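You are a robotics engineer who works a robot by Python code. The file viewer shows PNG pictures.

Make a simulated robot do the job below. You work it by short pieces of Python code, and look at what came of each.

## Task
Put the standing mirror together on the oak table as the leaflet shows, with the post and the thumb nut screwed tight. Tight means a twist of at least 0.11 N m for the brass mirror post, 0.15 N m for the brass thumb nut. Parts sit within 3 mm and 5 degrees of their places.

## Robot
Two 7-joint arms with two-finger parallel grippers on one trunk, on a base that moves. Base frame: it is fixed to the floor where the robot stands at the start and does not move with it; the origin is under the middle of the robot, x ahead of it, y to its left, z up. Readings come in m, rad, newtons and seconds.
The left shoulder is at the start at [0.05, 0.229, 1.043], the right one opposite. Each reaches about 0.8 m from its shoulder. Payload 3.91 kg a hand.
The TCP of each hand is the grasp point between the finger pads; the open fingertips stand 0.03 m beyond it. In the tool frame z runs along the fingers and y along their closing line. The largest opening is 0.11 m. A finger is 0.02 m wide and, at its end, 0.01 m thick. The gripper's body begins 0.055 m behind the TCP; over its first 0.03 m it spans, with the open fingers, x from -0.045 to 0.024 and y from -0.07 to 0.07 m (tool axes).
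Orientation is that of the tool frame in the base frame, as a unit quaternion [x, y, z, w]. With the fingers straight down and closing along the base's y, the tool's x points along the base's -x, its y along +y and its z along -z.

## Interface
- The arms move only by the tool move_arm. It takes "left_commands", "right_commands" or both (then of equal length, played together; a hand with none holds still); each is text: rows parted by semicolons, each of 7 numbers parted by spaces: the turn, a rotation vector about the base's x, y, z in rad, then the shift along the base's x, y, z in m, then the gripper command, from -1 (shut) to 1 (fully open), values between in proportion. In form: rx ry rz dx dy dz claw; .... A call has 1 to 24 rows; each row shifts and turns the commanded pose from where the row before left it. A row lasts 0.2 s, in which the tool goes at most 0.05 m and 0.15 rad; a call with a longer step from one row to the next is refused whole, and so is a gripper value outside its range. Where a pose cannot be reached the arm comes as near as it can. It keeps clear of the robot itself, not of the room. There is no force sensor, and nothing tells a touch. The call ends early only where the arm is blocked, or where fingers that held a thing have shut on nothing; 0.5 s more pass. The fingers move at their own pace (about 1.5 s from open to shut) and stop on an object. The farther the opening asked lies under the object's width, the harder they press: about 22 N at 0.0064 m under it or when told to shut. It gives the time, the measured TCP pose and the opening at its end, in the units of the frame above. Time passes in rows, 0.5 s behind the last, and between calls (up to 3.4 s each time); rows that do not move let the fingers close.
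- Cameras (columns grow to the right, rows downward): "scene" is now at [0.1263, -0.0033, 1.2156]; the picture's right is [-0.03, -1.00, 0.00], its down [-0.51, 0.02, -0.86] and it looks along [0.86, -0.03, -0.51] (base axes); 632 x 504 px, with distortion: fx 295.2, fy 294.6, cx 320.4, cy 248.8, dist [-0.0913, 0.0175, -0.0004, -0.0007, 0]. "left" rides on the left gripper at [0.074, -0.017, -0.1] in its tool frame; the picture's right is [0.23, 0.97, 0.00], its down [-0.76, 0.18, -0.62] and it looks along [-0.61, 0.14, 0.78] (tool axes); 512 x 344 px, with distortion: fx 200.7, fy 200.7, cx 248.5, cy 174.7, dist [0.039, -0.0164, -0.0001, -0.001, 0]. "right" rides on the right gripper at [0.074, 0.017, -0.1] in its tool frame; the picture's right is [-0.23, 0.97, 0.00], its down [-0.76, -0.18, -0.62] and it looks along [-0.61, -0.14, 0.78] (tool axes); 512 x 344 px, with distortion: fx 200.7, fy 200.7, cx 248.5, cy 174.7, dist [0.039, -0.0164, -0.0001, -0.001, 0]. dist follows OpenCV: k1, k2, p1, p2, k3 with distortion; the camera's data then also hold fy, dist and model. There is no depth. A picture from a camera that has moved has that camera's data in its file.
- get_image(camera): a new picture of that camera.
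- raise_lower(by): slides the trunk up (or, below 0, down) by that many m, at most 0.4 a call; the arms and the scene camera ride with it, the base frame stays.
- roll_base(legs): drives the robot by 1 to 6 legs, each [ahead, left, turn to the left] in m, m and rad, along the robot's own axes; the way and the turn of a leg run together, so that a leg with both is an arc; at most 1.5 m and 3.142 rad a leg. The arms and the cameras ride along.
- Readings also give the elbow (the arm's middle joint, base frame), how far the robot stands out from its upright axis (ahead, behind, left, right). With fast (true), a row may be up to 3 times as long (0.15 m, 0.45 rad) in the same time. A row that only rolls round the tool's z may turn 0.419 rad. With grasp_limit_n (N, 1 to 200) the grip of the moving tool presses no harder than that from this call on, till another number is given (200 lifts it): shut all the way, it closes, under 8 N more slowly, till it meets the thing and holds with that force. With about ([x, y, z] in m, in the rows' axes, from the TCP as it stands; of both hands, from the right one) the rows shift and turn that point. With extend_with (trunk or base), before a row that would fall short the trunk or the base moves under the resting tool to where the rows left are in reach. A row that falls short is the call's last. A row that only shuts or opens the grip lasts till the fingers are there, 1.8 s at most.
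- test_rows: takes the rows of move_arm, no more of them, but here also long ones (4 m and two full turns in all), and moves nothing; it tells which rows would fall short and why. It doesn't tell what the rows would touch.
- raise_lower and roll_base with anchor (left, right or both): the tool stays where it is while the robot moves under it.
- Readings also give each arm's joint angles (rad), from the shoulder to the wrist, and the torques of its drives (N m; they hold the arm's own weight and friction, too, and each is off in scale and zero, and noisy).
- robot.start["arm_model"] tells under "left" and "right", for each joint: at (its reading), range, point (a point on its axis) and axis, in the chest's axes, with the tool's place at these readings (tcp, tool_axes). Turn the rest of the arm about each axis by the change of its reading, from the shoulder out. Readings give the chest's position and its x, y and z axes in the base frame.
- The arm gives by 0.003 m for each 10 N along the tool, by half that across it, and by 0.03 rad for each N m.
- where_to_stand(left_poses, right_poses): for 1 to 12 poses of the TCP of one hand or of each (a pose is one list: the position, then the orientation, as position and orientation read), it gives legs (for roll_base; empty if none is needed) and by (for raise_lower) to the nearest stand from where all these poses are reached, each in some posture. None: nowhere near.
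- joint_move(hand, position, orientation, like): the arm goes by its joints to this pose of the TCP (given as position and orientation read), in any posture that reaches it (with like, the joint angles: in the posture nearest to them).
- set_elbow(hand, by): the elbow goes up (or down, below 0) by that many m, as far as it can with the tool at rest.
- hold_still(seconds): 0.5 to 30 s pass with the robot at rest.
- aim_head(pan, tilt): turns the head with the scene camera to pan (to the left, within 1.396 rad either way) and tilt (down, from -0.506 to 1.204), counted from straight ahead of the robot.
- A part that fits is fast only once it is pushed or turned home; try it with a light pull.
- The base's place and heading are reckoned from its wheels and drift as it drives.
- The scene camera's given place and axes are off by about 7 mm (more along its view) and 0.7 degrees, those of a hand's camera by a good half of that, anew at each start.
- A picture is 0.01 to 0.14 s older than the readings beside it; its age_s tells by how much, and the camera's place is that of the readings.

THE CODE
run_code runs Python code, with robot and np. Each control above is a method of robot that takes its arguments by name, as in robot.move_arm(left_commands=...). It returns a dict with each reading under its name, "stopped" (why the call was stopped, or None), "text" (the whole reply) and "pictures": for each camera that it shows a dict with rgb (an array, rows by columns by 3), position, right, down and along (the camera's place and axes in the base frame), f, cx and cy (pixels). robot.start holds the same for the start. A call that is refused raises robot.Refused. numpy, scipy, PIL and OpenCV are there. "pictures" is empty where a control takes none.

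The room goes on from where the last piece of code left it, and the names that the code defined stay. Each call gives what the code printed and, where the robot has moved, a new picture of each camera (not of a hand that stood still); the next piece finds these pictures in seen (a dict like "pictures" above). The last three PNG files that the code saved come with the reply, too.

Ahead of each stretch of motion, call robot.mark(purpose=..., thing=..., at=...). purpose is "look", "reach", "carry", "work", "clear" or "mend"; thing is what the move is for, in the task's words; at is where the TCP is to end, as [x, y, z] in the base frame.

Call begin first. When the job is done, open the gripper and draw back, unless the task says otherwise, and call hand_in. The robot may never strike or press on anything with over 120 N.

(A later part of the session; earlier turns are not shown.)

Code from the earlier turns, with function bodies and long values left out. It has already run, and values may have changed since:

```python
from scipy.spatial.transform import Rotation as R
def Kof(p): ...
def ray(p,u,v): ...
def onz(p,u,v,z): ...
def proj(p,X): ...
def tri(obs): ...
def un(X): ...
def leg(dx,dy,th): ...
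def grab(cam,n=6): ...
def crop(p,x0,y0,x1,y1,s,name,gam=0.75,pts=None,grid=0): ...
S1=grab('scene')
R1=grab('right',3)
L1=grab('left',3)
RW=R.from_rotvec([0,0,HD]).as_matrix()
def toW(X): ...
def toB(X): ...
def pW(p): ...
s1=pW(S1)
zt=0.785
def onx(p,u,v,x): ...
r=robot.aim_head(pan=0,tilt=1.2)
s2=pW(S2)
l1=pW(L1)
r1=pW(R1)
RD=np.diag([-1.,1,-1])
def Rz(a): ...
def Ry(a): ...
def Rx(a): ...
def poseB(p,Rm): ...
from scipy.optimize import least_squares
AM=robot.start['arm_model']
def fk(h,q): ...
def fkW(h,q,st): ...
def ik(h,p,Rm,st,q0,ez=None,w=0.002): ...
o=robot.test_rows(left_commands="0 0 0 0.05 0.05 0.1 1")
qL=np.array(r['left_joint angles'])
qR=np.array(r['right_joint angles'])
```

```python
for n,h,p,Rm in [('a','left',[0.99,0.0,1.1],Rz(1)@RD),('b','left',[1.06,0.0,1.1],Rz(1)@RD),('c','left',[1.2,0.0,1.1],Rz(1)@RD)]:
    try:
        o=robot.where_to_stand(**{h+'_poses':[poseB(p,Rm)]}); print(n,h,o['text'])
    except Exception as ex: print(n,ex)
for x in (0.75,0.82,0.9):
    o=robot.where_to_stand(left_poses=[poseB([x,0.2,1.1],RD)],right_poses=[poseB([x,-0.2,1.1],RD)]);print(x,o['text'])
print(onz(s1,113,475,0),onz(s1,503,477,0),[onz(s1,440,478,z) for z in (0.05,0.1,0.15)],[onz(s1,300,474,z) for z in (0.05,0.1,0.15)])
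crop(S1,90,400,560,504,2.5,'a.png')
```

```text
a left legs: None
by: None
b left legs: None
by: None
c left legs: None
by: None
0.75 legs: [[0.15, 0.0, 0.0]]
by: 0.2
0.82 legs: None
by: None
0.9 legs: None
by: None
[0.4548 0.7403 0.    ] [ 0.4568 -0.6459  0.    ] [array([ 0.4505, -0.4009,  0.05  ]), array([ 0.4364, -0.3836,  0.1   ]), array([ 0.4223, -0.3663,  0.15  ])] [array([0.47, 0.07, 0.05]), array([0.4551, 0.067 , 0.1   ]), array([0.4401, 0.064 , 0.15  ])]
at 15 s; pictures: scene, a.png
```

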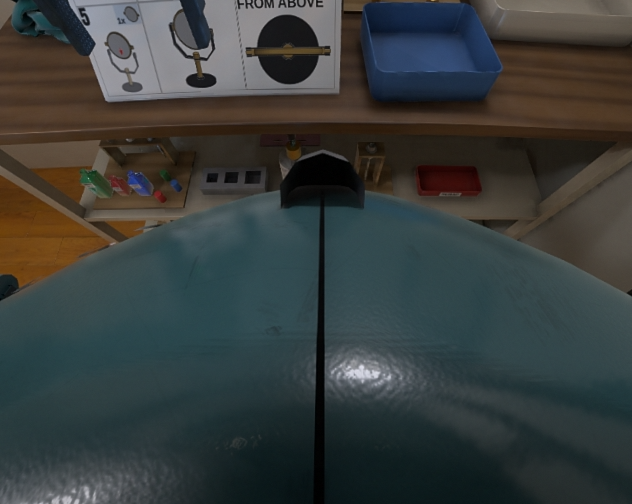

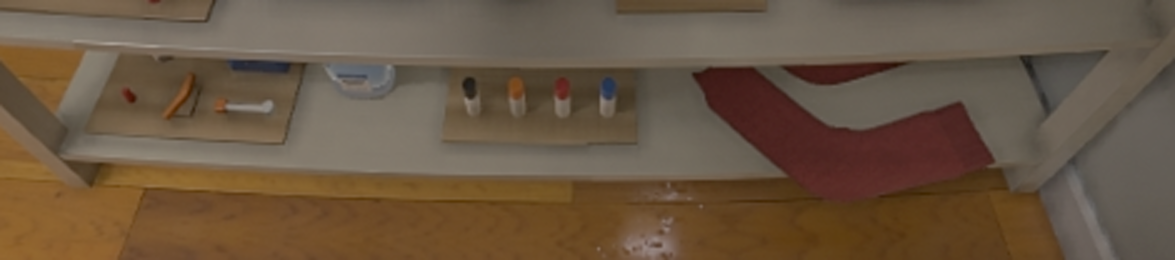

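```python
cur=r
def st(r=None):
    r=r or cur; c=toW(r['chest position']); ax=RW.T@np.array(r['chest axes'][0]); return [c[0],c[1],c[2],np.arctan2(ax[1],ax[0])]
def tcp(h,r=None):
    r=r or cur; return toW(r[h+'_position']),RW.T@R.from_quat(r[h+'_orientation']).as_matrix()
def yawof(Rm): return np.degrees(np.arctan2(-Rm[1,0],-Rm[0,0]))
def show(hs=('left',)):
    print('t',cur['time_s'],'stopped',cur['stopped'],'stand',np.array(st()))
    for h in hs:
        p,Rm=tcp(h); print(h,p,'yaw %.1f'%yawof(Rm),'z',Rm[:,2],'gap',cur[h+'_finger_gap'],'elbow',toW(cur[h+'_elbow']),'\n q',cur[h+'_joint angles'],'tau',cur[h+'_joint torques'])
def mark(pu,th,p): robot.mark(purpose=pu,thing=th,at=[float(x) for x in toB(p)])
mark('reach','mirror foot',[0.85,0.28,0.835])
cur=robot.raise_lower(by=0.21)
cur=robot.roll_base(legs=[leg(0.135,0.2,np.radians(-60))])
show(('left','right'))
cur=robot.aim_head(pan=0.8,tilt=0.7)
```

```text
t 21.8 stopped None stand [ 0.1323  0.2025  1.2531 -1.0477]
left [ 0.473  -0.037   1.2307] yaw -59.9 z [ 0.  0. -1.] gap 0.11 elbow [0.6453 0.1899 1.327 ] 
 q [1.881, 0.805, -1.375, 1.965, -1.199, 1.862, -1.902] tau [11.48, -1.12, 5.55, -2.19, -0.01, -0.04, 0.03]
right [ 0.1473 -0.2134  1.3302] yaw -59.9 z [-0.0011  0.0017 -1.    ] gap 0.1101 elbow [-0.1179 -0.2276  1.3804] 
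 q [2.142, 0.777, -1.403, 1.772, -1.012, 2.011, -1.983] tau [12.65, -3.46, 5.49, -3.1, 0.12, -0.03, 0.04]
at 23 s; pictures: scene, right, left
```

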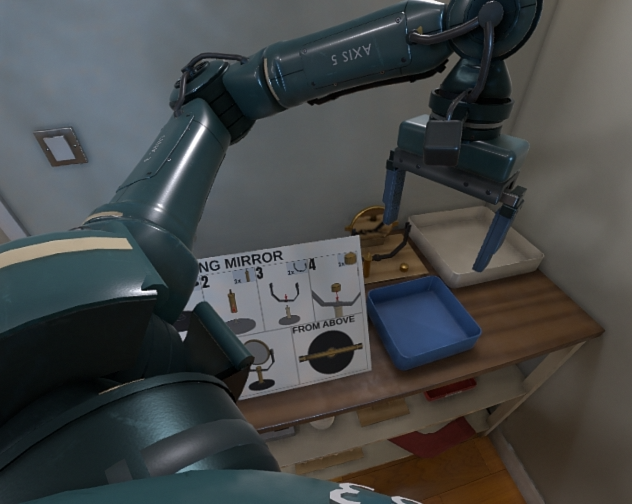

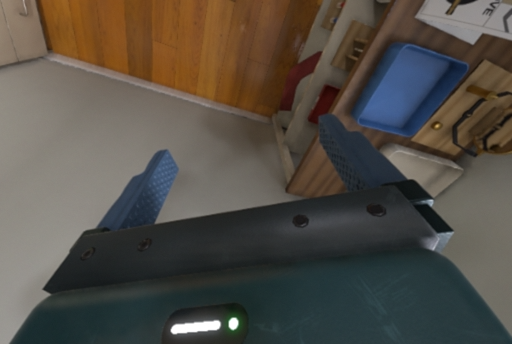

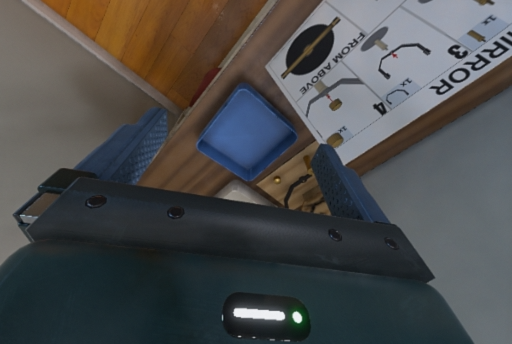

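```python
s3=pW(grab('scene',4));r3=pW(grab('right',4));l3=pW(grab('left',4))
crop(s3,190,200,440,400,4,'a.png',grid=20)
crop(r3,400,50,512,180,8,'b.png',grid=10)
crop(l3,250,0,512,220,4,'c.png',grid=20)
stF=[0.135,-0.15,1.22,np.radians(-60)]
qR=np.array(cur['right_joint angles'])
pk=np.array([0.39,-0.47,0.96]);Rk=Rz(np.radians(10))@Ry(-np.radians(60))@RD
for q0 in ([0.3,0.25,-1.05,1.9,0.2,-0.7,0.2],[0.3,0.25,-1.05,1.9,-2.7,0.7,-2.8]):
    q,e,pts=ik('right',pk,Rk,stF,np.array(q0))
    print(q,e,pts[3],pts[5])
    print(np.array([fkW('right',qR+(q-qR)*t,st())[0] for t in np.linspace(0,1,6)]))
print('leaf top R',tri([(s3,359,235.5),(l3,347,164)]),'table corner',onz(s3,606,333,zt),onz(r3,287,192,zt),'edge',onz(s3,300,420,zt))
print('nut',tri([(s3,403.5,267),(r3,436.5,125.5),(l3,277,180)]))
```

```text
[ 0.5889  0.476  -1.0274  1.9859  0.8573 -0.7921 -0.0964] 4.2273967557837364e-05 [-0.0652 -0.515   0.9901] [ 0.228  -0.4985  1.055 ]
[[ 0.1481 -0.2139  1.3305]
 [ 0.2528 -0.1191  1.2921]
 [ 0.3285 -0.0826  1.3231]
 [ 0.3942 -0.1393  1.3063]
 [ 0.427  -0.1861  1.1699]
 [ 0.3876 -0.1179  0.9931]]
[ 0.8234  0.5646 -1.2975  1.9862 -2.3225  0.6211 -3.002 ] 6.217566894623587e-05 [-0.0662 -0.5587  1.039 ] [ 0.228  -0.4985  1.055 ]
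[[ 0.1481 -0.2139  1.3305]
 [ 0.2205 -0.2434  1.2427]
 [ 0.282  -0.2493  1.1561]
 [ 0.332  -0.2283  1.0802]
 [ 0.3682 -0.1823  1.0238]
 [ 0.3876 -0.1179  0.9931]]
leaf top R (array([ 0.632 , -0.0124,  1.0927]), [0.008779610686777345, 0.008779610686777458]) table corner [ 0.4377 -0.6712  0.785 ] [ 0.464  -0.6787  0.785 ] edge [0.4536 0.1403 0.785 ]
nut (array([ 0.7964, -0.2428,  0.8033]), [0.004317281759979506, 0.003029505761368879, 0.003399395253577985])
at 23 s; pictures: a.png, b.png, c.png
```

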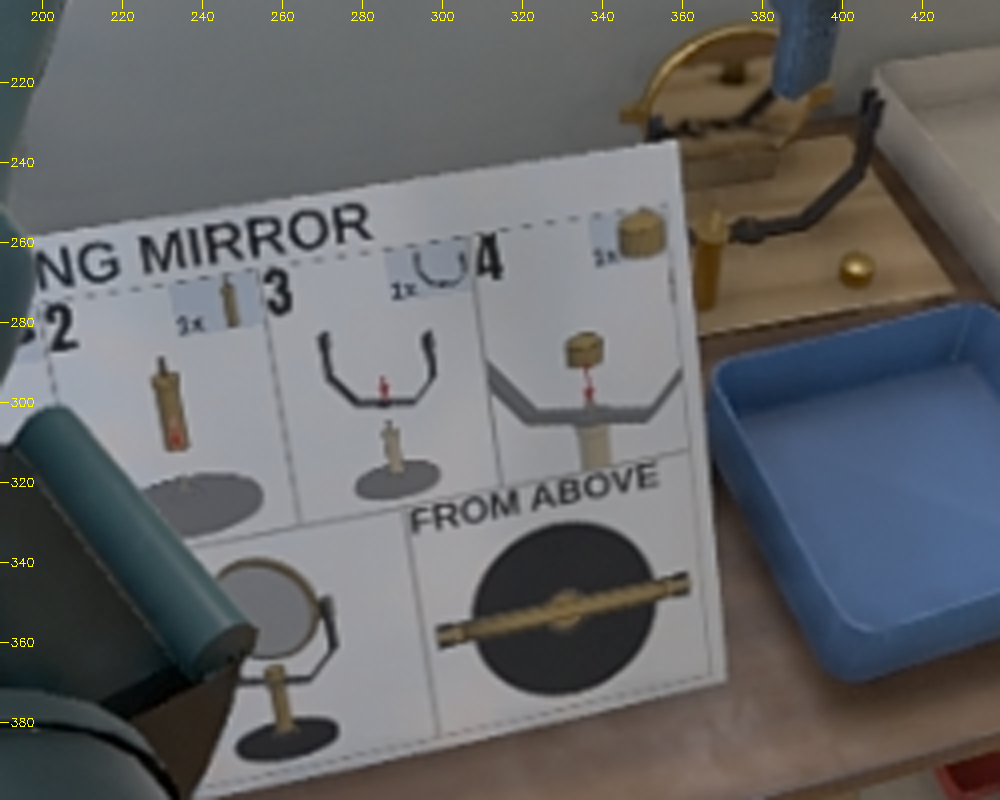

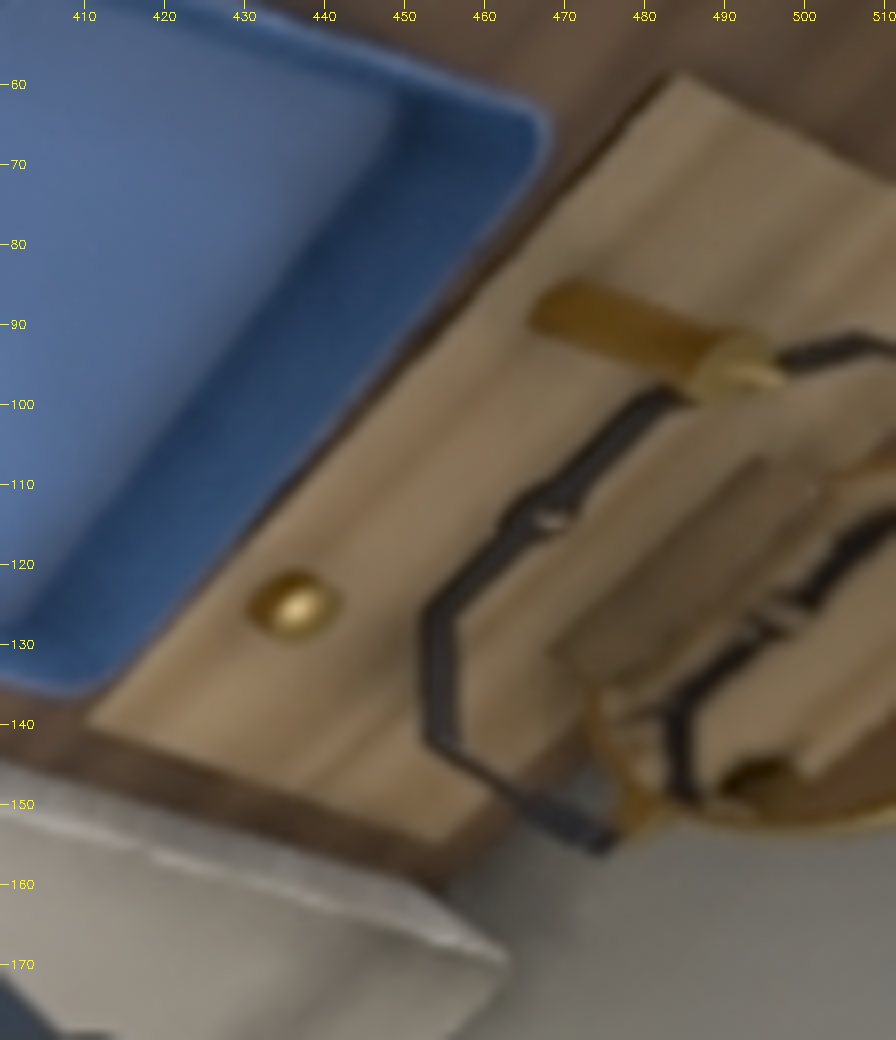

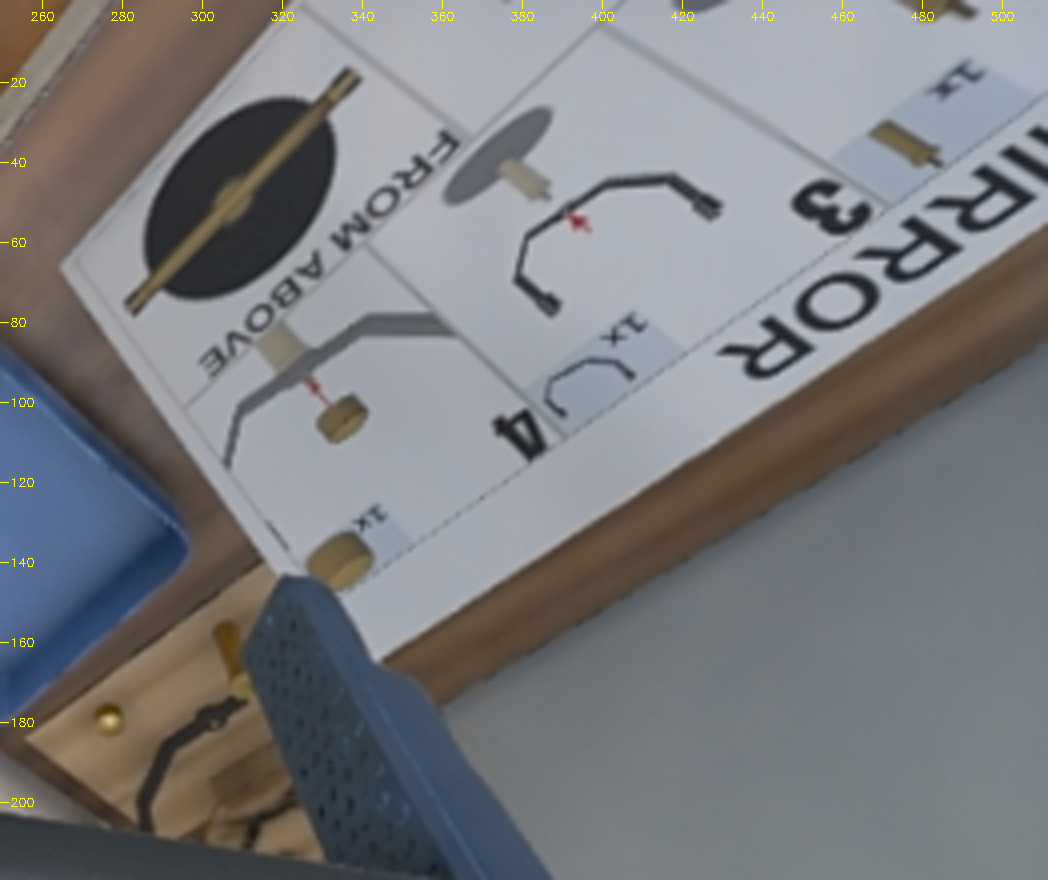

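```python
def g2c(g): return float(np.clip(g/0.055-1,-1,1))
CM={'p':tcp('left')[0],'yaw':yawof(tcp('left')[1]),'g':0.11}
def fmt(rows): return '; '.join(' '.join('%.6f'%x for x in r_) for r_ in rows)
def plan(wps,g=None,v=0.04,w=0.135,rad=0.04):
    pts=[np.r_[CM['p'],np.radians(CM['yaw'])*v/w]]+[np.r_[a[:3],np.radians(a[3])*v/w] for a in wps]
    D=[pts[0]]
    for i in range(1,len(pts)-1):
        a,b,c=pts[i-1],pts[i],pts[i+1]
        la,lc=np.linalg.norm(a-b),np.linalg.norm(c-b)
        A=b+(a-b)*min(rad/la,.5);C=b+(c-b)*min(rad/lc,.5)
        for t in np.linspace(0,1,12): D.append((1-t)**2*A+2*t*(1-t)*b+t*t*C)
    D.append(pts[-1]);D=np.array(D);d=np.diff(D,axis=0)
    s=np.r_[0,np.cumsum(np.maximum(np.linalg.norm(d[:,:3],axis=1),abs(d[:,3]))+1e-12)]
    n=1
    while True:
        wt=np.array([min(1,(i+1)/2.5,(n-i)/2.5) for i in range(n)])
        if wt.sum()*v>=s[-1]: break
        n+=1
    ss=np.r_[0,np.cumsum(wt)]/wt.sum()*s[-1]
    Q=np.stack([np.interp(ss,s,D[:,k]) for k in range(4)],1);dQ=np.diff(Q,axis=0)
    g=CM['g'] if g is None else g
    return [[0,0,e[3]*w/v,*(RW@e[:3]),g2c(g)] for e in dQ]
def run(rows,**kw):
    global cur
    for i in range(0,len(rows),24):
        ch=rows[i:i+24]
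        cur=robot.move_arm(left_commands=fmt(ch),**kw)
        a=np.array(ch);CM['p']=CM['p']+RW.T@a[:,3:6].sum(0);CM['yaw']+=np.degrees(a[:,2].sum());CM['g']=(a[-1,6]+1)*0.055
        if cur['stopped']: print('STOP',cur['stopped']);break
    show();print(' cmd',CM)
def go(wps,g=None,v=0.04,w=0.135,rad=0.04,**kw):
    rows=plan(wps,g,v,w,rad)
    t=robot.test_rows(left_commands=fmt(rows[:24]))['text']
    if 'every row is in reach' not in t: print(t); raise RuntimeError('reach')
    run(rows,**kw)
mark('reach','mirror foot',[0.85,0.28,0.835])
go([[0.78,0.22,1.17,30],[0.835,0.275,1.03,45]],g=0.05,rad=0.07)
```

```text
t 27.2 stopped None stand [ 0.1316  0.2013  1.2503 -1.048 ]
left [0.8362 0.2754 1.0285] yaw 44.8 z [-0.006   0.0005 -1.    ] gap 0.0499 elbow [0.6019 0.4635 1.2456] 
 q [1.632, 1.766, -1.716, 1.457, -1.573, 1.487, -1.62] tau [4.12, -0.74, 6.82, -0.27, -0.03, 0.02, 0.07]
 cmd {'p': array([0.835, 0.275, 1.03 ]), 'yaw': np.float64(45.0), 'g': np.float64(0.05)}
at 27 s; pictures: scene, left
```

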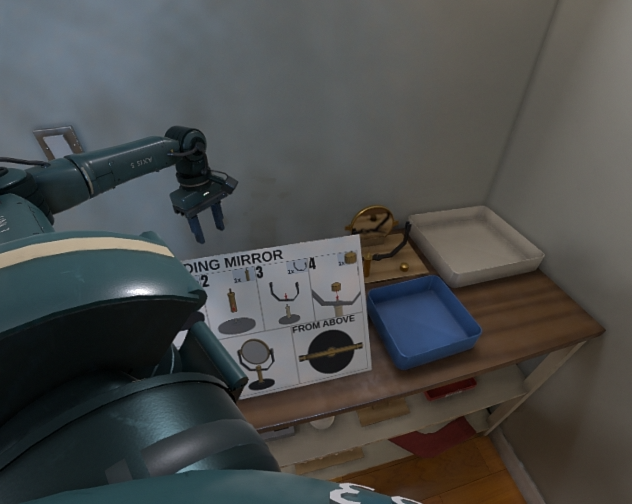

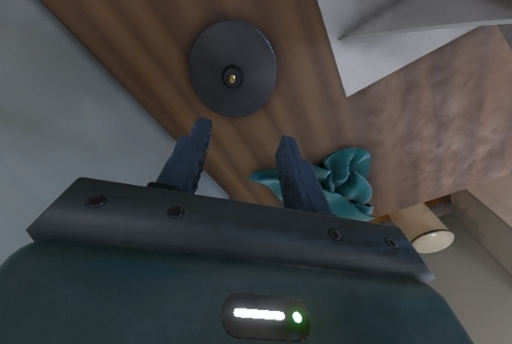

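```python
V={}
def snap(name,cam='left',n=5):
    p=pW(grab(cam,n))
    if cam!='scene': p['tcp']=tcp(cam);p['gap']=cur[cam+'_finger_gap']
    p['st']=st();V[name]=p;return p
f1=snap('f1');s4=snap('s4','scene')
crop(f1,180,10,310,160,7,'a.png',grid=10)
def camtool(p):
    t,Rm=p['tcp'];return Rm.T@(p['position']-t),Rm.T@np.stack([p['right'],p['down'],p['along']],1)
print(camtool(f1))
print([onz(f1,*uv,0.793) for uv in [(189,68),(277,68),(233,20),(233,117)]])
print('back edge',onz(f1,43,0,zt),onz(f1,150,115,zt),'plate',onz(f1,347,96,zt))
qL=np.array(cur['left_joint angles'])
for z in (0.95,0.9,0.83):
    qL,e,pts=ik('left',np.array([0.84,0.275,z]),Rz(np.radians(45))@RD,st(),qL);print(z,qL,e,pts[3:6])
```

```text
(array([ 0.0726, -0.0155, -0.1011]), array([[ 0.2272, -0.7607, -0.6081],
       [ 0.9739,  0.1778,  0.1412],
       [ 0.0007, -0.6243,  0.7812]]))
[array([0.9041, 0.2212, 0.793 ]), array([0.7926, 0.2907, 0.793 ]), array([0.8162, 0.2098, 0.793 ]), array([0.8918, 0.3178, 0.793 ])]
back edge [1.0107 0.0648 0.785 ] [1.0154 0.2407 0.785 ] plate [0.7132 0.3921 0.785 ]
0.95 [ 1.531   1.6923 -1.9014  1.3722 -1.4894  1.2094 -1.6439] 9.911320540052265e-06 [[0.6141 0.4437 1.2446]
 [0.6956 0.3996 1.2122]
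 [0.8399 0.275  1.14  ]]
0.9 [ 1.4446  1.6099 -2.0098  1.2945 -1.3941  1.0312 -1.6736] 9.452776898442295e-06 [[0.6264 0.4232 1.2412]
 [0.7042 0.3853 1.1948]
 [0.8399 0.275  1.09  ]]
0.83 [ 1.2361  1.4433 -2.0841  1.1285 -1.1684  0.8044 -1.7751] 2.5094788341756018e-05 [[0.6446 0.3812 1.2224]
 [0.7171 0.3556 1.1615]
 [0.8399 0.275  1.02  ]]
at 27 s; pictures: a.png
```

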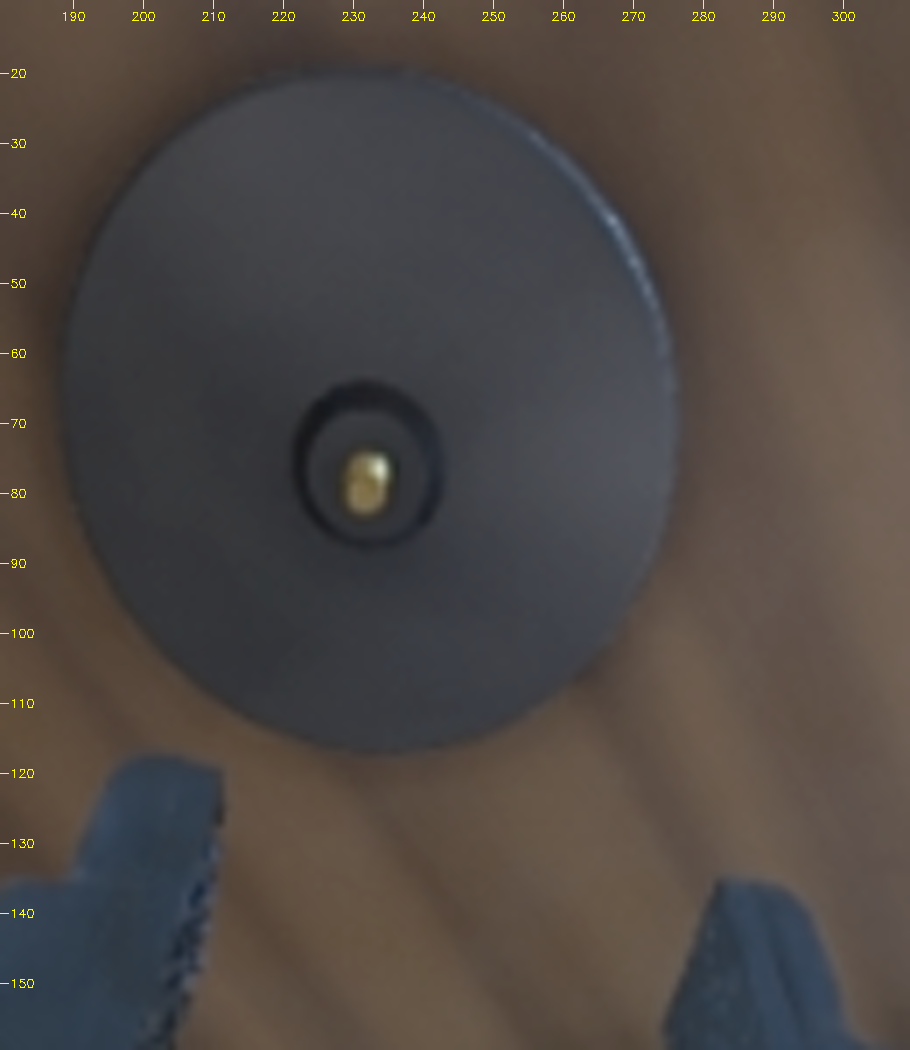

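```python
go([[0.850,0.261,0.875,45]],g=0.03,v=0.03)
f2=snap('f2');print(camtool(f2))
crop(f2,150,20,350,200,5,'a.png',grid=10)
```

```text
t 29.0 stopped None stand [ 0.1316  0.2017  1.253  -1.0479]
left [0.85   0.261  0.8739] yaw 44.8 z [ 0.0042  0.0017 -1.    ] gap 0.03 elbow [0.6412 0.3922 1.2373] 
 q [1.384, 1.497, -2.063, 1.187, -1.293, 0.941, -1.709] tau [5.33, 2.88, 4.62, -1.8, -0.01, 0.07, 0.04]
 cmd {'p': array([0.85 , 0.261, 0.875]), 'yaw': np.float64(45.0), 'g': np.float64(0.03)}
(array([ 0.0728, -0.0163, -0.101 ]), array([[ 0.2272, -0.7629, -0.6053],
       [ 0.9738,  0.1766,  0.143 ],
       [-0.0022, -0.6221,  0.7829]]))
at 29 s; pictures: scene, left, a.png
```

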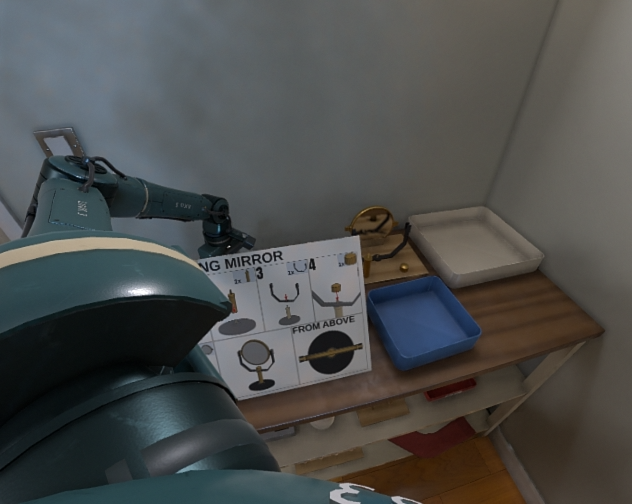

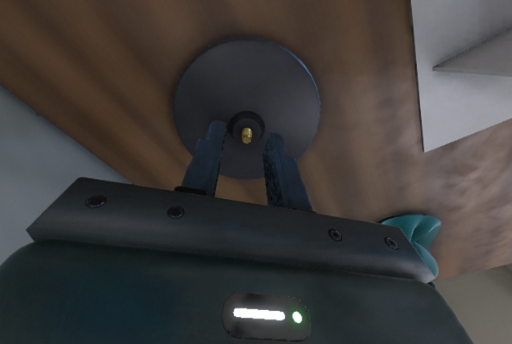

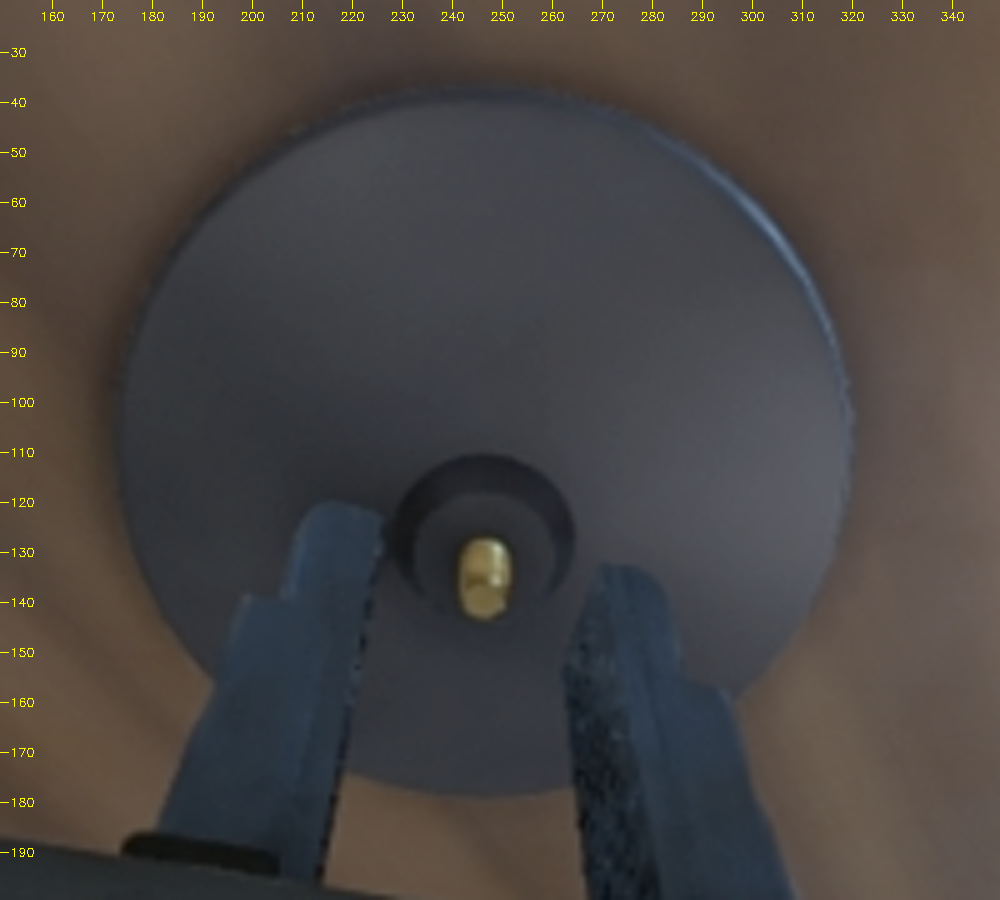

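```python
print('stud top',tri([(f1,231.8,80.4),(f2,246.3,139.7)]))
print('boss top ctr',tri([(f1,231.9,77.0),(f2,246.2,131.2)]))
print('plate',tri([(f1,347,96.3),(f2,423.5,151.5)]))
def toolcam(p):
    o,A=camtool(p);q=dict(p);q['position']=o;q['right'],q['down'],q['along']=A.T;return q
l3['tcp']=None
for p in (f1,f2):
    g=p['gap']/2;print(proj(toolcam(p),[[.01,g,.03],[-.01,g,.03],[.01,-g,.03],[-.01,-g,.03]]))
print(proj(toolcam(f2),[[.01,.055,.03],[-.01,.055,.03],[.01,-.055,.03],[-.01,-.055,.03]]))
def fingerpts(g): return [[x,s*g/2,z] for x in(-.01,.01) for s in(-1,1) for z in np.arange(-0.03,0.0301,0.003)]
crop(f2,190,105,310,205,9,'a.png',0.6,pts=proj(toolcam(f2),fingerpts(.03)),grid=10)
crop(l3,290,130,370,225,10,'b.png',0.6,pts=proj(toolcam(f2),fingerpts(.11)),grid=10)
crop(l3,100,100,180,195,10,'c.png',0.6,pts=proj(toolcam(f2),fingerpts(.11)),grid=10)
```

```text
stud top (array([0.8516, 0.2617, 0.8356]), [0.0001414771165835157, 0.00014147711658344446])
boss top ctr (array([0.8508, 0.26  , 0.8248]), [0.0002641772804428902, 0.00026417728044265807])
plate (array([0.717 , 0.3863, 0.7977]), [0.0007775208698064588, 0.0007775208698064207])
[[283.3058 137.5377]
 [274.8293 159.7382]
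 [214.7606 122.7361]
 [211.4845 147.215 ]]
[[270.5711 135.8749]
 [263.0452 158.406 ]
 [229.4971 127.0786]
 [225.0592 150.9683]]
[[321.881  146.6757]
 [310.6959 167.6631]
 [170.1032 114.1415]
 [170.461  140.1945]]
at 29 s; pictures: a.png, b.png, c.png
```

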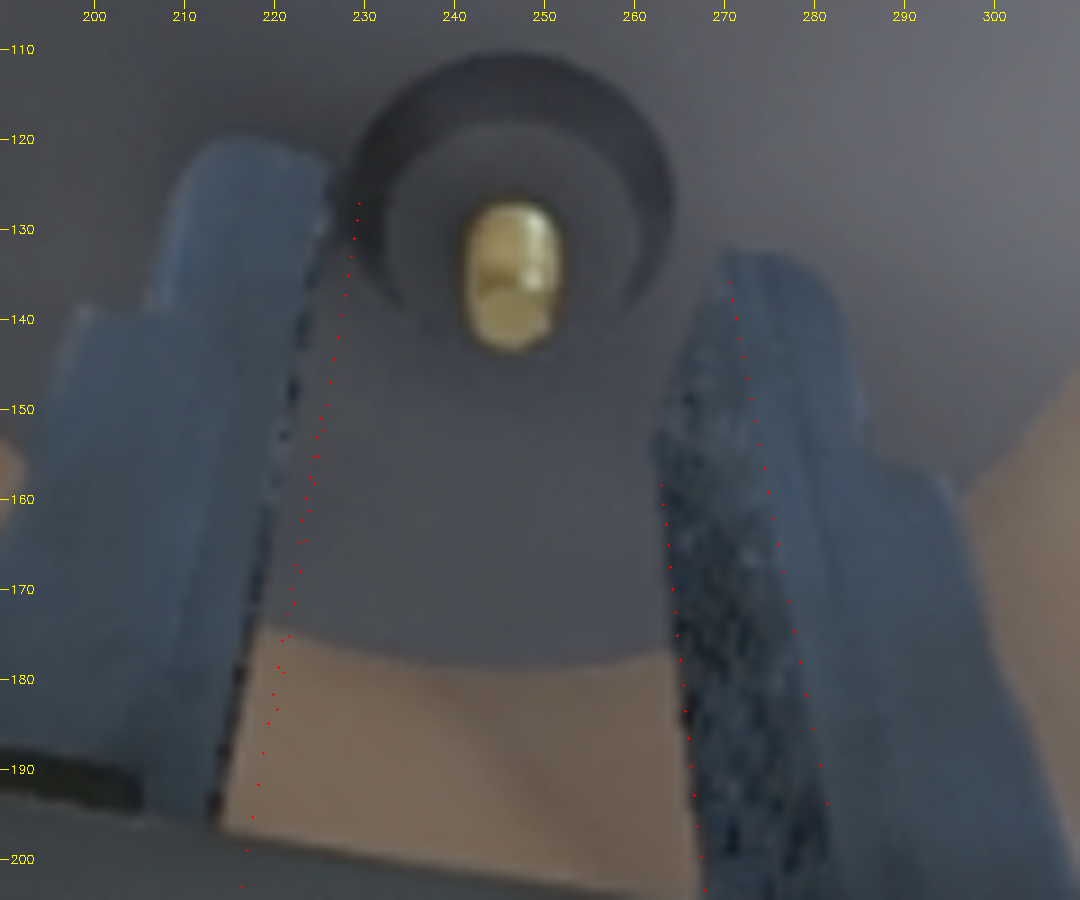

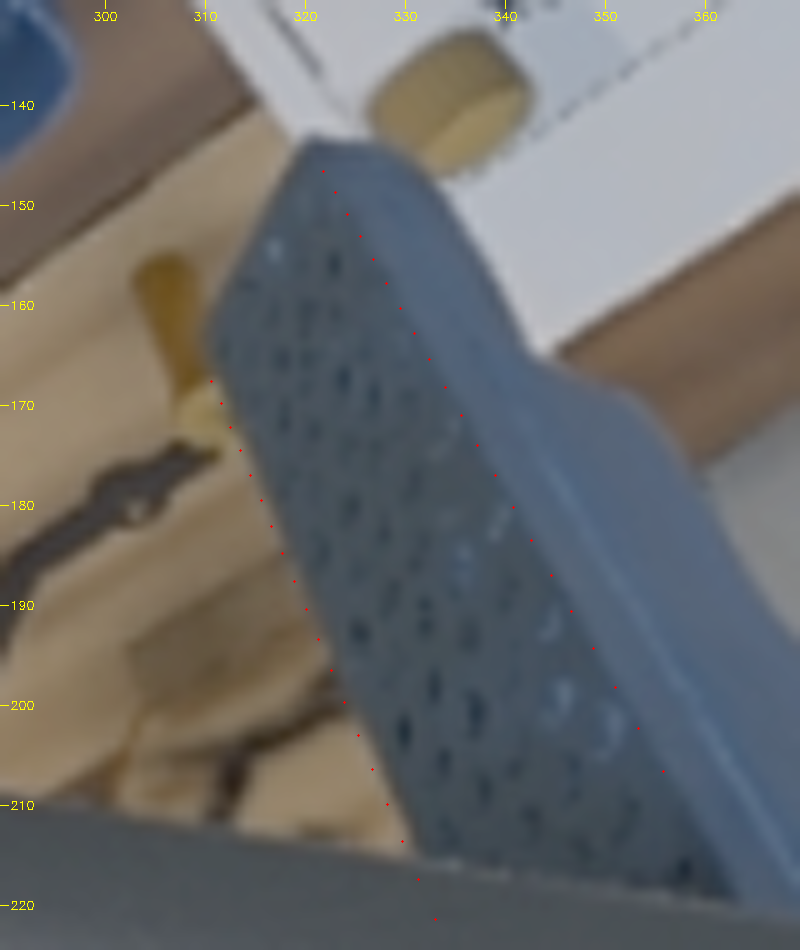

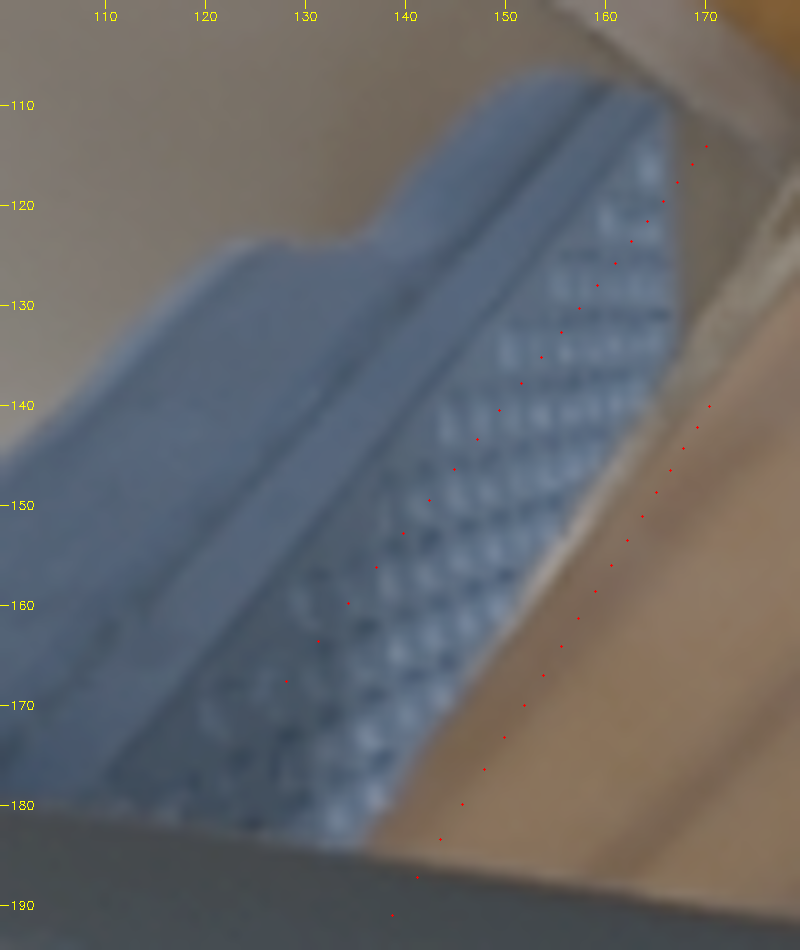

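```python
l0=pW(robot.start['pictures']['left']);l0['tcp']=tcp('left',robot.start);l1['tcp']=tcp('left',r)
for p in (l0,l1,f1,f2): o,A=camtool(p);print(o,A.T.ravel())
ms=[camtool(p) for p in (l0,l1,f1,f2)]
o0=np.array([0.074,-0.017,-0.1]);A0=R.from_matrix([m[1] for m in ms]).mean().as_matrix()
def mk(o,A,p=f2):
    q=dict(p);q['position']=o;q['right'],q['down'],q['along']=A.T;return q
FC=[(.11,1,1,320.3,143.0),(.11,1,-1,309.8,162.8),(.11,-1,1,166.3,109.3),(.11,-1,-1,167.0,135.3),(.03,1,1,269.8,132.1),(.03,1,-1,262,153.5),(.03,-1,1,226.3,122.4),(.05,1,1,282.3,135.2),(.05,1,-1,274.4,157),(.05,-1,1,211.3,119.6)]
FE=[(.11,1,-1,331.8,215.5),(.11,1,1,363.5,220),(.11,-1,1,110,177),(.11,-1,-1,136,184.5),(.03,1,-1,267.5,204),(.03,-1,-1,214,196.5)]
def fres(x):
    c=mk(o0+x[:3],R.from_rotvec(x[3:6]).as_matrix()@A0);e=[]
    for g,sy,sx,u,v in FC: e+=list((proj(c,[sx*(.01+x[7]),sy*(g/2+x[6]),.03+x[8]])[0]-[u,v])/0.5)
    for g,sy,sx,u,v in FE:
        a,b=proj(c,[[sx*(.01+x[7]),sy*(g/2+x[6]),z] for z in(0.0,-0.035)]);d=(b-a)/np.linalg.norm(b-a);w=np.array([u,v])-a;e.append((d[0]*w[1]-d[1]*w[0])/0.5)
    return np.r_[e,x[:3]/0.003,x[3:6]/0.006,x[6:9]/0.0005]
s=least_squares(fres,np.zeros(9),x_scale=1e-3);print(s.x,s.fun.round(1),np.sqrt(np.diag(np.linalg.inv(s.jac.T@s.jac))))
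XC=s.x.copy()
```

```text
[ 0.0744 -0.0147 -0.1006] [ 0.2272  0.9739  0.0009 -0.7621  0.1784 -0.6224 -0.6063  0.1407  0.7827]
[ 0.0735 -0.0148 -0.0998] [ 0.2258  0.9742  0.0025 -0.7614  0.1781 -0.6234 -0.6078  0.1388  0.782 ]
[ 0.0726 -0.0155 -0.1011] [ 0.2272  0.9739  0.0007 -0.7607  0.1778 -0.6243 -0.6081  0.1412  0.7812]
[ 0.0728 -0.0163 -0.101 ] [ 0.2272  0.9738 -0.0022 -0.7629  0.1766 -0.6221 -0.6053  0.143   0.7829]
[-0.0025  0.002  -0.0017 -0.0075 -0.0063 -0.0015  0.0006 -0.0003  0.    ] [ 0.6 -0.3 -0.1  1.1  0.3  0.5  0.3 -0.1 -1.1 -0.2 -0.   1.1  0.3  0.7
  0.2 -0.8 -0.3 -1.1  1.5  0.  -0.5  1.3  1.3 -1.6 -0.5 -1.8 -0.8  0.7
 -0.6 -1.3 -1.  -0.3  1.1 -0.7  0.1] [0.0004 0.0005 0.0009 0.0025 0.0035 0.0029 0.0002 0.0001 0.0005]
at 29 s; pictures: none, as the robot has not moved
```

```python
MS=list(ms)
def M0():
    return np.mean([m[0] for m in MS],0),R.from_matrix([m[1] for m in MS]).mean().as_matrix()
def tcpc(p):
    o,A=M0();C=R.from_matrix(np.stack([p['right'],p['down'],p['along']],1)).as_matrix();Rm=C@A.T
    return p['position']-Rm@o,Rm
def tc(x=None):
    x=XC if x is None else x
    return mk(o0+x[:3],R.from_rotvec(x[3:6]).as_matrix()@A0)
def cc(p,x=None):
    x=XC if x is None else x
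    t,Rm=tcpc(p);return mk(t+Rm@(o0+x[:3]),Rm@R.from_rotvec(x[3:6]).as_matrix()@A0,p)
_snap=snap
def snap(name,cam='left',n=5):
    p=_snap(name,cam,n)
    if cam=='left':
        MS.append(camtool(p));t,Rm=tcpc(p);print(' tcp by cam',t,'yaw %.2f'%yawof(Rm),Rm[:,2])
    return p
print(tcpc(f1),tcpc(f2))
a,b=cc(f1),cc(f2)
print('stud top',tri([(a,231.8,80.4),(b,246.3,139.7)]))
print('boss top ctr',tri([(a,231.9,77.0),(b,246.4,131.0)]))
print('plate',tri([(a,347,96.3),(b,423.5,151.5)]))
def circ(c,r_,n=40): t=np.linspace(0,2*np.pi,n,endpoint=False);return np.array(c)+np.stack([r_*np.cos(t),r_*np.sin(t),0*t],1)
def fitcirc(obs,x0,fix={}):
    def f(x):
        e=[]
        for p,pts in obs:
            for u,v in pts:
                X=onz(p,u,v,x[2]);e.append((np.linalg.norm(X[:2]-x[:2])-x[3])/np.linalg.norm(X-p['position'])*p['f'])
        return np.r_[e,[(x[k]-v)*1e5 for k,v in fix.items()]]
    s=least_squares(f,x0,x_scale=1e-3);return s.x,s.fun.round(1)
print(fitcirc([(a,[(188.8,68),(276.5,70),(231,19.7),(234,117),(261,106.5),(200,99)]),(b,[(173.5,107),(319.5,105),(246,39),(246,178.8),(298,157),(192.5,156)])],[.85,.26,.81,.06]))
print(fitcirc([(a,[(223.4,77),(240.6,77),(231.5,67.8)]),(b,[(232.3,131),(260.7,130.5),(246.3,118)])],[.85,.26,.82,.012]))
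print(fitcirc([(a,[(221.3,76),(242.8,76),(231.5,63.8),(232,88)]),(b,[(228.3,127),(264.6,127),(246.3,110.3)])],[.85,.26,.82,.015]))
```

```text
(array([0.837 , 0.2759, 1.0291]), array([[-0.7092, -0.705 , -0.0049],
       [-0.705 ,  0.7092,  0.0017],
       [ 0.0023,  0.0047, -1.    ]])) (array([0.8507, 0.2607, 0.8741]), array([[-0.7091, -0.7051,  0.0012],
       [-0.7051,  0.7091,  0.002 ],
       [-0.0023,  0.0006, -1.    ]]))
stud top (array([0.8534, 0.2668, 0.8329]), [0.00018923983104744647, 0.0001892398310473257])
boss top ctr (array([0.8528, 0.2654, 0.821 ]), [4.9190491502093116e-05, 4.9190491501901504e-05])
plate (array([0.7169, 0.3919, 0.7986]), [0.0004647113790334611, 0.00046471137903366153])
(array([0.8532, 0.2665, 0.8066, 0.0636]), array([-0.3,  0.5,  0.1,  0. , -0.1, -0.2,  0. ,  0.5, -0.3,  0.3, -0.9,
        0.4]))
(array([0.8529, 0.2659, 0.8212, 0.012 ]), array([ 0.1,  0.1,  0. , -0.1, -0. , -0. ]))
(array([0.8531, 0.266 , 0.8143, 0.0157]), array([-0. , -0.3,  0. ,  0.1, -0. ,  0.1,  0. ]))
at 29 s; pictures: none, as the robot has not moved
```

```python
rows=plan([[0.8526,0.266,0.8535,45]],v=0.015)+[[0,0,0,0,0,0,g2c(.03)],[0,0,0,0,0,0,-1]]
run(rows)
f3=snap('f3')
crop(f3,190,105,310,205,9,'a.png',0.6,pts=proj(tc(),[[0,0,z] for z in (0.02,0.03)]),grid=10)
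```

```text
t 30.6 stopped None stand [ 0.1317  0.2016  1.253  -1.048 ]
left [0.8534 0.2664 0.8533] yaw 44.8 z [ 0.0042  0.0017 -1.    ] gap 0.0069 elbow [0.6461 0.3845 1.2275] 
 q [1.311, 1.449, -2.084, 1.114, -1.203, 0.876, -1.77] tau [5.84, 3.16, 3.79, -2.77, 0.1, 0.05, -0.04]
 cmd {'p': array([0.8526, 0.266 , 0.8535]), 'yaw': np.float64(45.0), 'g': np.float64(0.0)}
 tcp by cam [0.8541 0.2657 0.8527] yaw 44.91 [ 0.0034  0.0015 -1.    ]
at 31 s; pictures: scene, left, a.png
```

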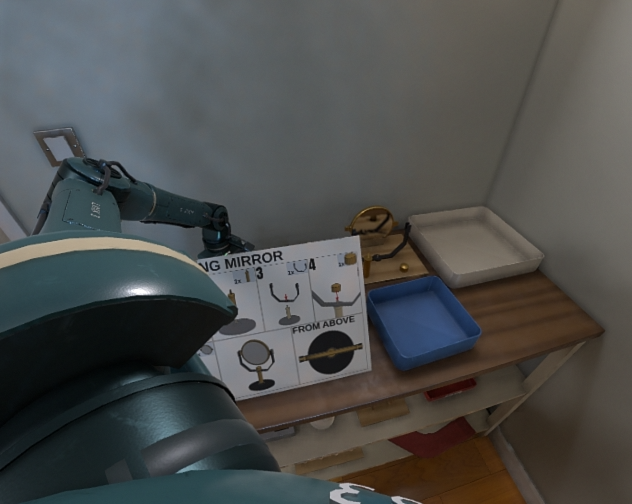

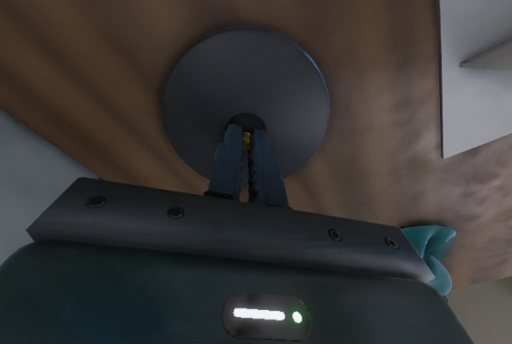

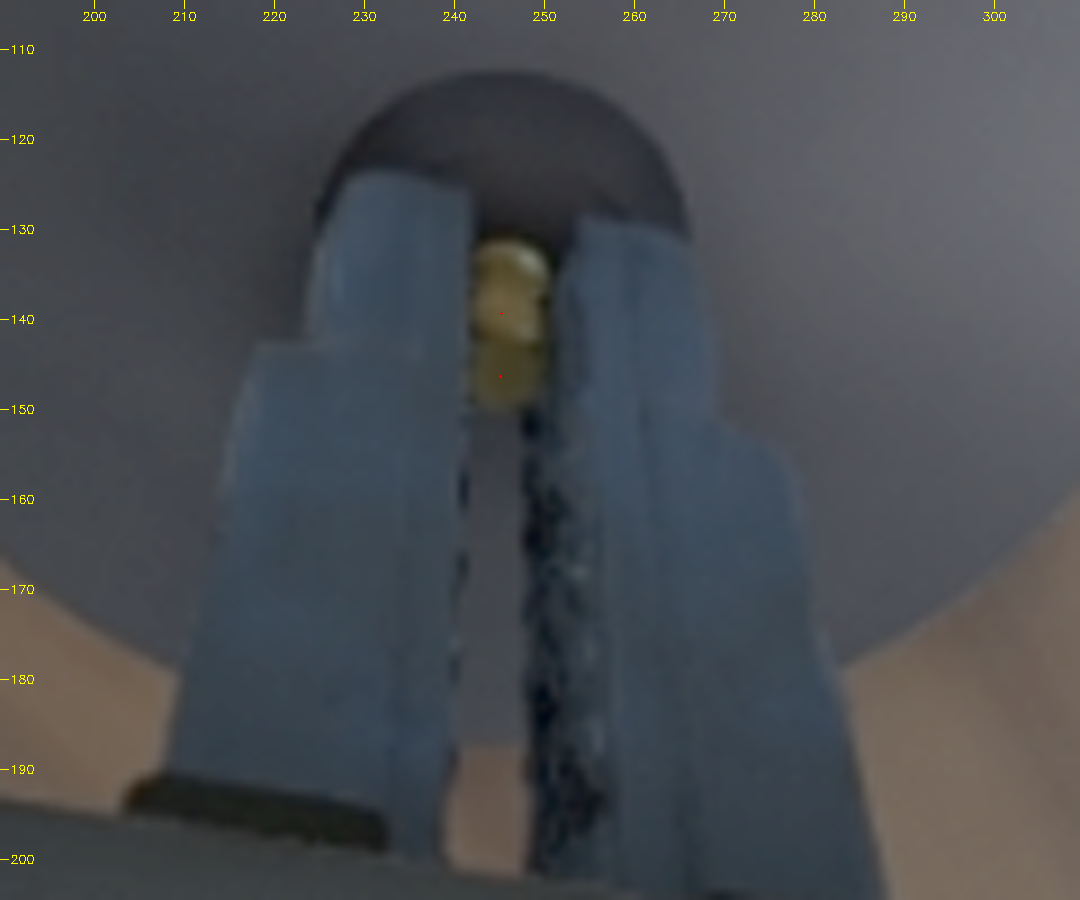

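```python
mark('carry','mirror foot',[0.585,-0.44,0.853])
go([[0.8526,0.262,0.89,45]],v=0.02)
f4=snap('f4')
crop(f4,190,105,310,205,9,'a.png',0.6,pts=proj(tc(),[[0,0,z] for z in (0.02,0.03)]),grid=10)
```

```text
t 31.7 stopped None stand [ 0.1329  0.2031  1.2542 -1.048 ]
left [0.8543 0.2636 0.8894] yaw 44.8 z [ 0.0043  0.0036 -1.    ] gap 0.0069 elbow [0.639  0.401  1.2374] 
 q [1.398, 1.525, -2.016, 1.199, -1.33, 0.995, -1.705] tau [7.66, 3.01, 6.81, -2.58, 0.13, -0.12, -0.06]
 cmd {'p': array([0.8526, 0.262 , 0.89  ]), 'yaw': np.float64(45.0), 'g': np.float64(0.0)}
 tcp by cam [0.8551 0.2625 0.8898] yaw 44.89 [ 0.0015  0.0024 -1.    ]
at 32 s; pictures: scene, left, a.png
```

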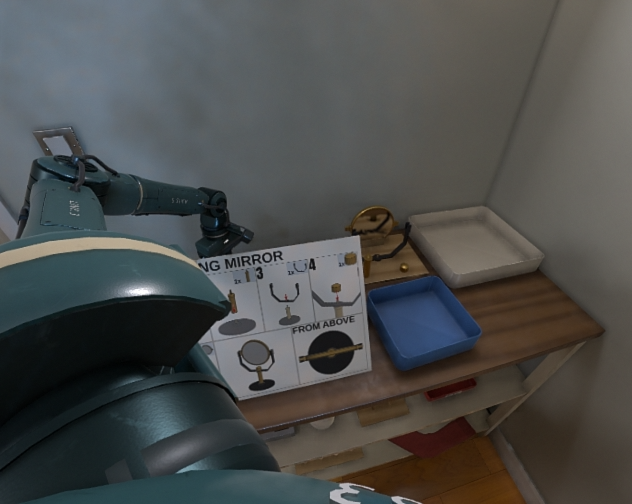

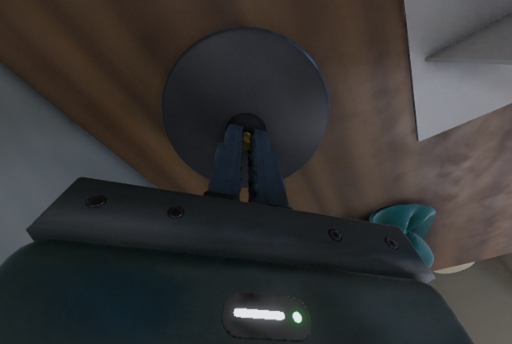

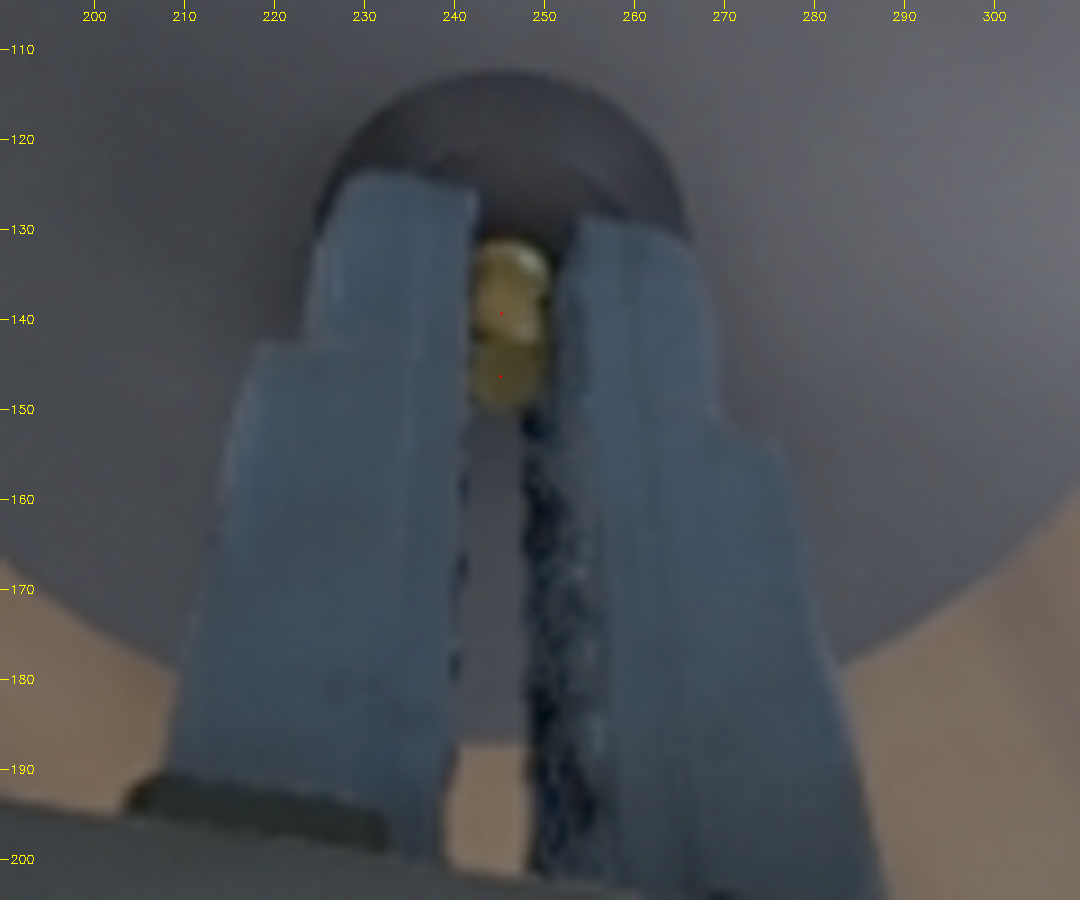

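```python
go([[0.845,0.24,0.98,45],[0.82,0.17,1.045,45]],v=0.035)
stF=[0.146,-0.19,1.254,np.radians(-60)]
pk=np.array([0.395,-0.49,0.975]);Rk=Rz(np.radians(10))@Ry(-np.radians(60))@RD
q,e,pts=ik('right',pk,Rk,stF,np.array([0.2,0.15,-0.9,1.9,0.2,-0.7,0.2]));print(q,e,pts[3],pts[5])
qR=np.array(cur['right_joint angles'])
print(np.array([fkW('right',qR+(q-qR)*t,st())[0] for t in np.linspace(0,1,6)]))
pp,RR,_=fkW('right',q,st())
print(ik('left',np.array([0.95,-0.184,0.945]),Rz(np.pi/2)@RD,stF,np.array(cur['left_joint angles'])))
if pts[3][1]>-0.56:
    cur=robot.joint_move(hand='right',position=poseB(pp,RR)[:3],orientation=poseB(pp,RR)[3:],like=[float(x) for x in q])
    show(('left','right'))
```

```text
t 34.2 stopped None stand [ 0.1329  0.2031  1.2542 -1.048 ]
left [0.8215 0.1696 1.0449] yaw 44.8 z [ 0.0043  0.0036 -1.    ] gap 0.0069 elbow [0.6354 0.4051 1.2551] 
 q [1.602, 1.559, -1.658, 1.489, -1.569, 1.515, -1.381] tau [9.99, -0.24, 9.31, -0.77, 0.08, -0.05, -0.04]
 cmd {'p': array([0.82 , 0.17 , 1.045]), 'yaw': np.float64(45.0), 'g': np.float64(0.0)}
[ 0.4553  0.4365 -0.9741  2.0069  0.7809 -0.8181 -0.1499] 3.871492339720753e-05 [-0.0595 -0.5242  1.0004] [ 0.233  -0.5185  1.07  ]
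[[ 0.1481 -0.2131  1.331 ]
 [ 0.2554 -0.1171  1.2865]
 [ 0.3316 -0.078   1.3133]
 [ 0.3962 -0.1326  1.2922]
 [ 0.4257 -0.1743  1.1511]
 [ 0.3816 -0.0971  0.9752]]
(array([ 1.2709,  1.1918, -1.6382,  0.5769, -1.3358,  1.2909, -1.1678]), np.float64(7.995000078437307e-05), array([[ 0.3135, -0.151 ,  1.254 ],
       [ 0.3693, -0.1188,  1.254 ],
       [ 0.4606, -0.1041,  1.2438],
       [ 0.6758, -0.0883,  1.2134],
       [ 0.7695, -0.1072,  1.1913],
       [ 0.9498, -0.184 ,  1.135 ],
       [ 0.9498, -0.184 ,  1.08  ]]))
t 38.9 stopped None stand [ 0.1329  0.2031  1.2537 -1.048 ]
left [0.8214 0.17   1.0451] yaw 44.8 z [ 0.0043  0.0036 -1.    ] gap 0.0069 elbow [0.6352 0.4083 1.2507] 
 q [1.604, 1.56, -1.656, 1.491, -1.569, 1.518, -1.381] tau [10.4, -0.89, 9.38, -0.77, 0.04, 0.01, 0.01]
right [ 0.3826 -0.0975  0.9755] yaw 9.9 z [ 0.8518  0.1519 -0.5013] gap 0.1101 elbow [-0.0743 -0.1325  1.0022] 
 q [0.466, 0.438, -0.983, 2.012, 0.777, -0.82, -0.134] tau [9.72, -1.61, 4.66, 5.01, 0.09, 0.94, 0.0]
at 39 s; pictures: scene, right, left
```

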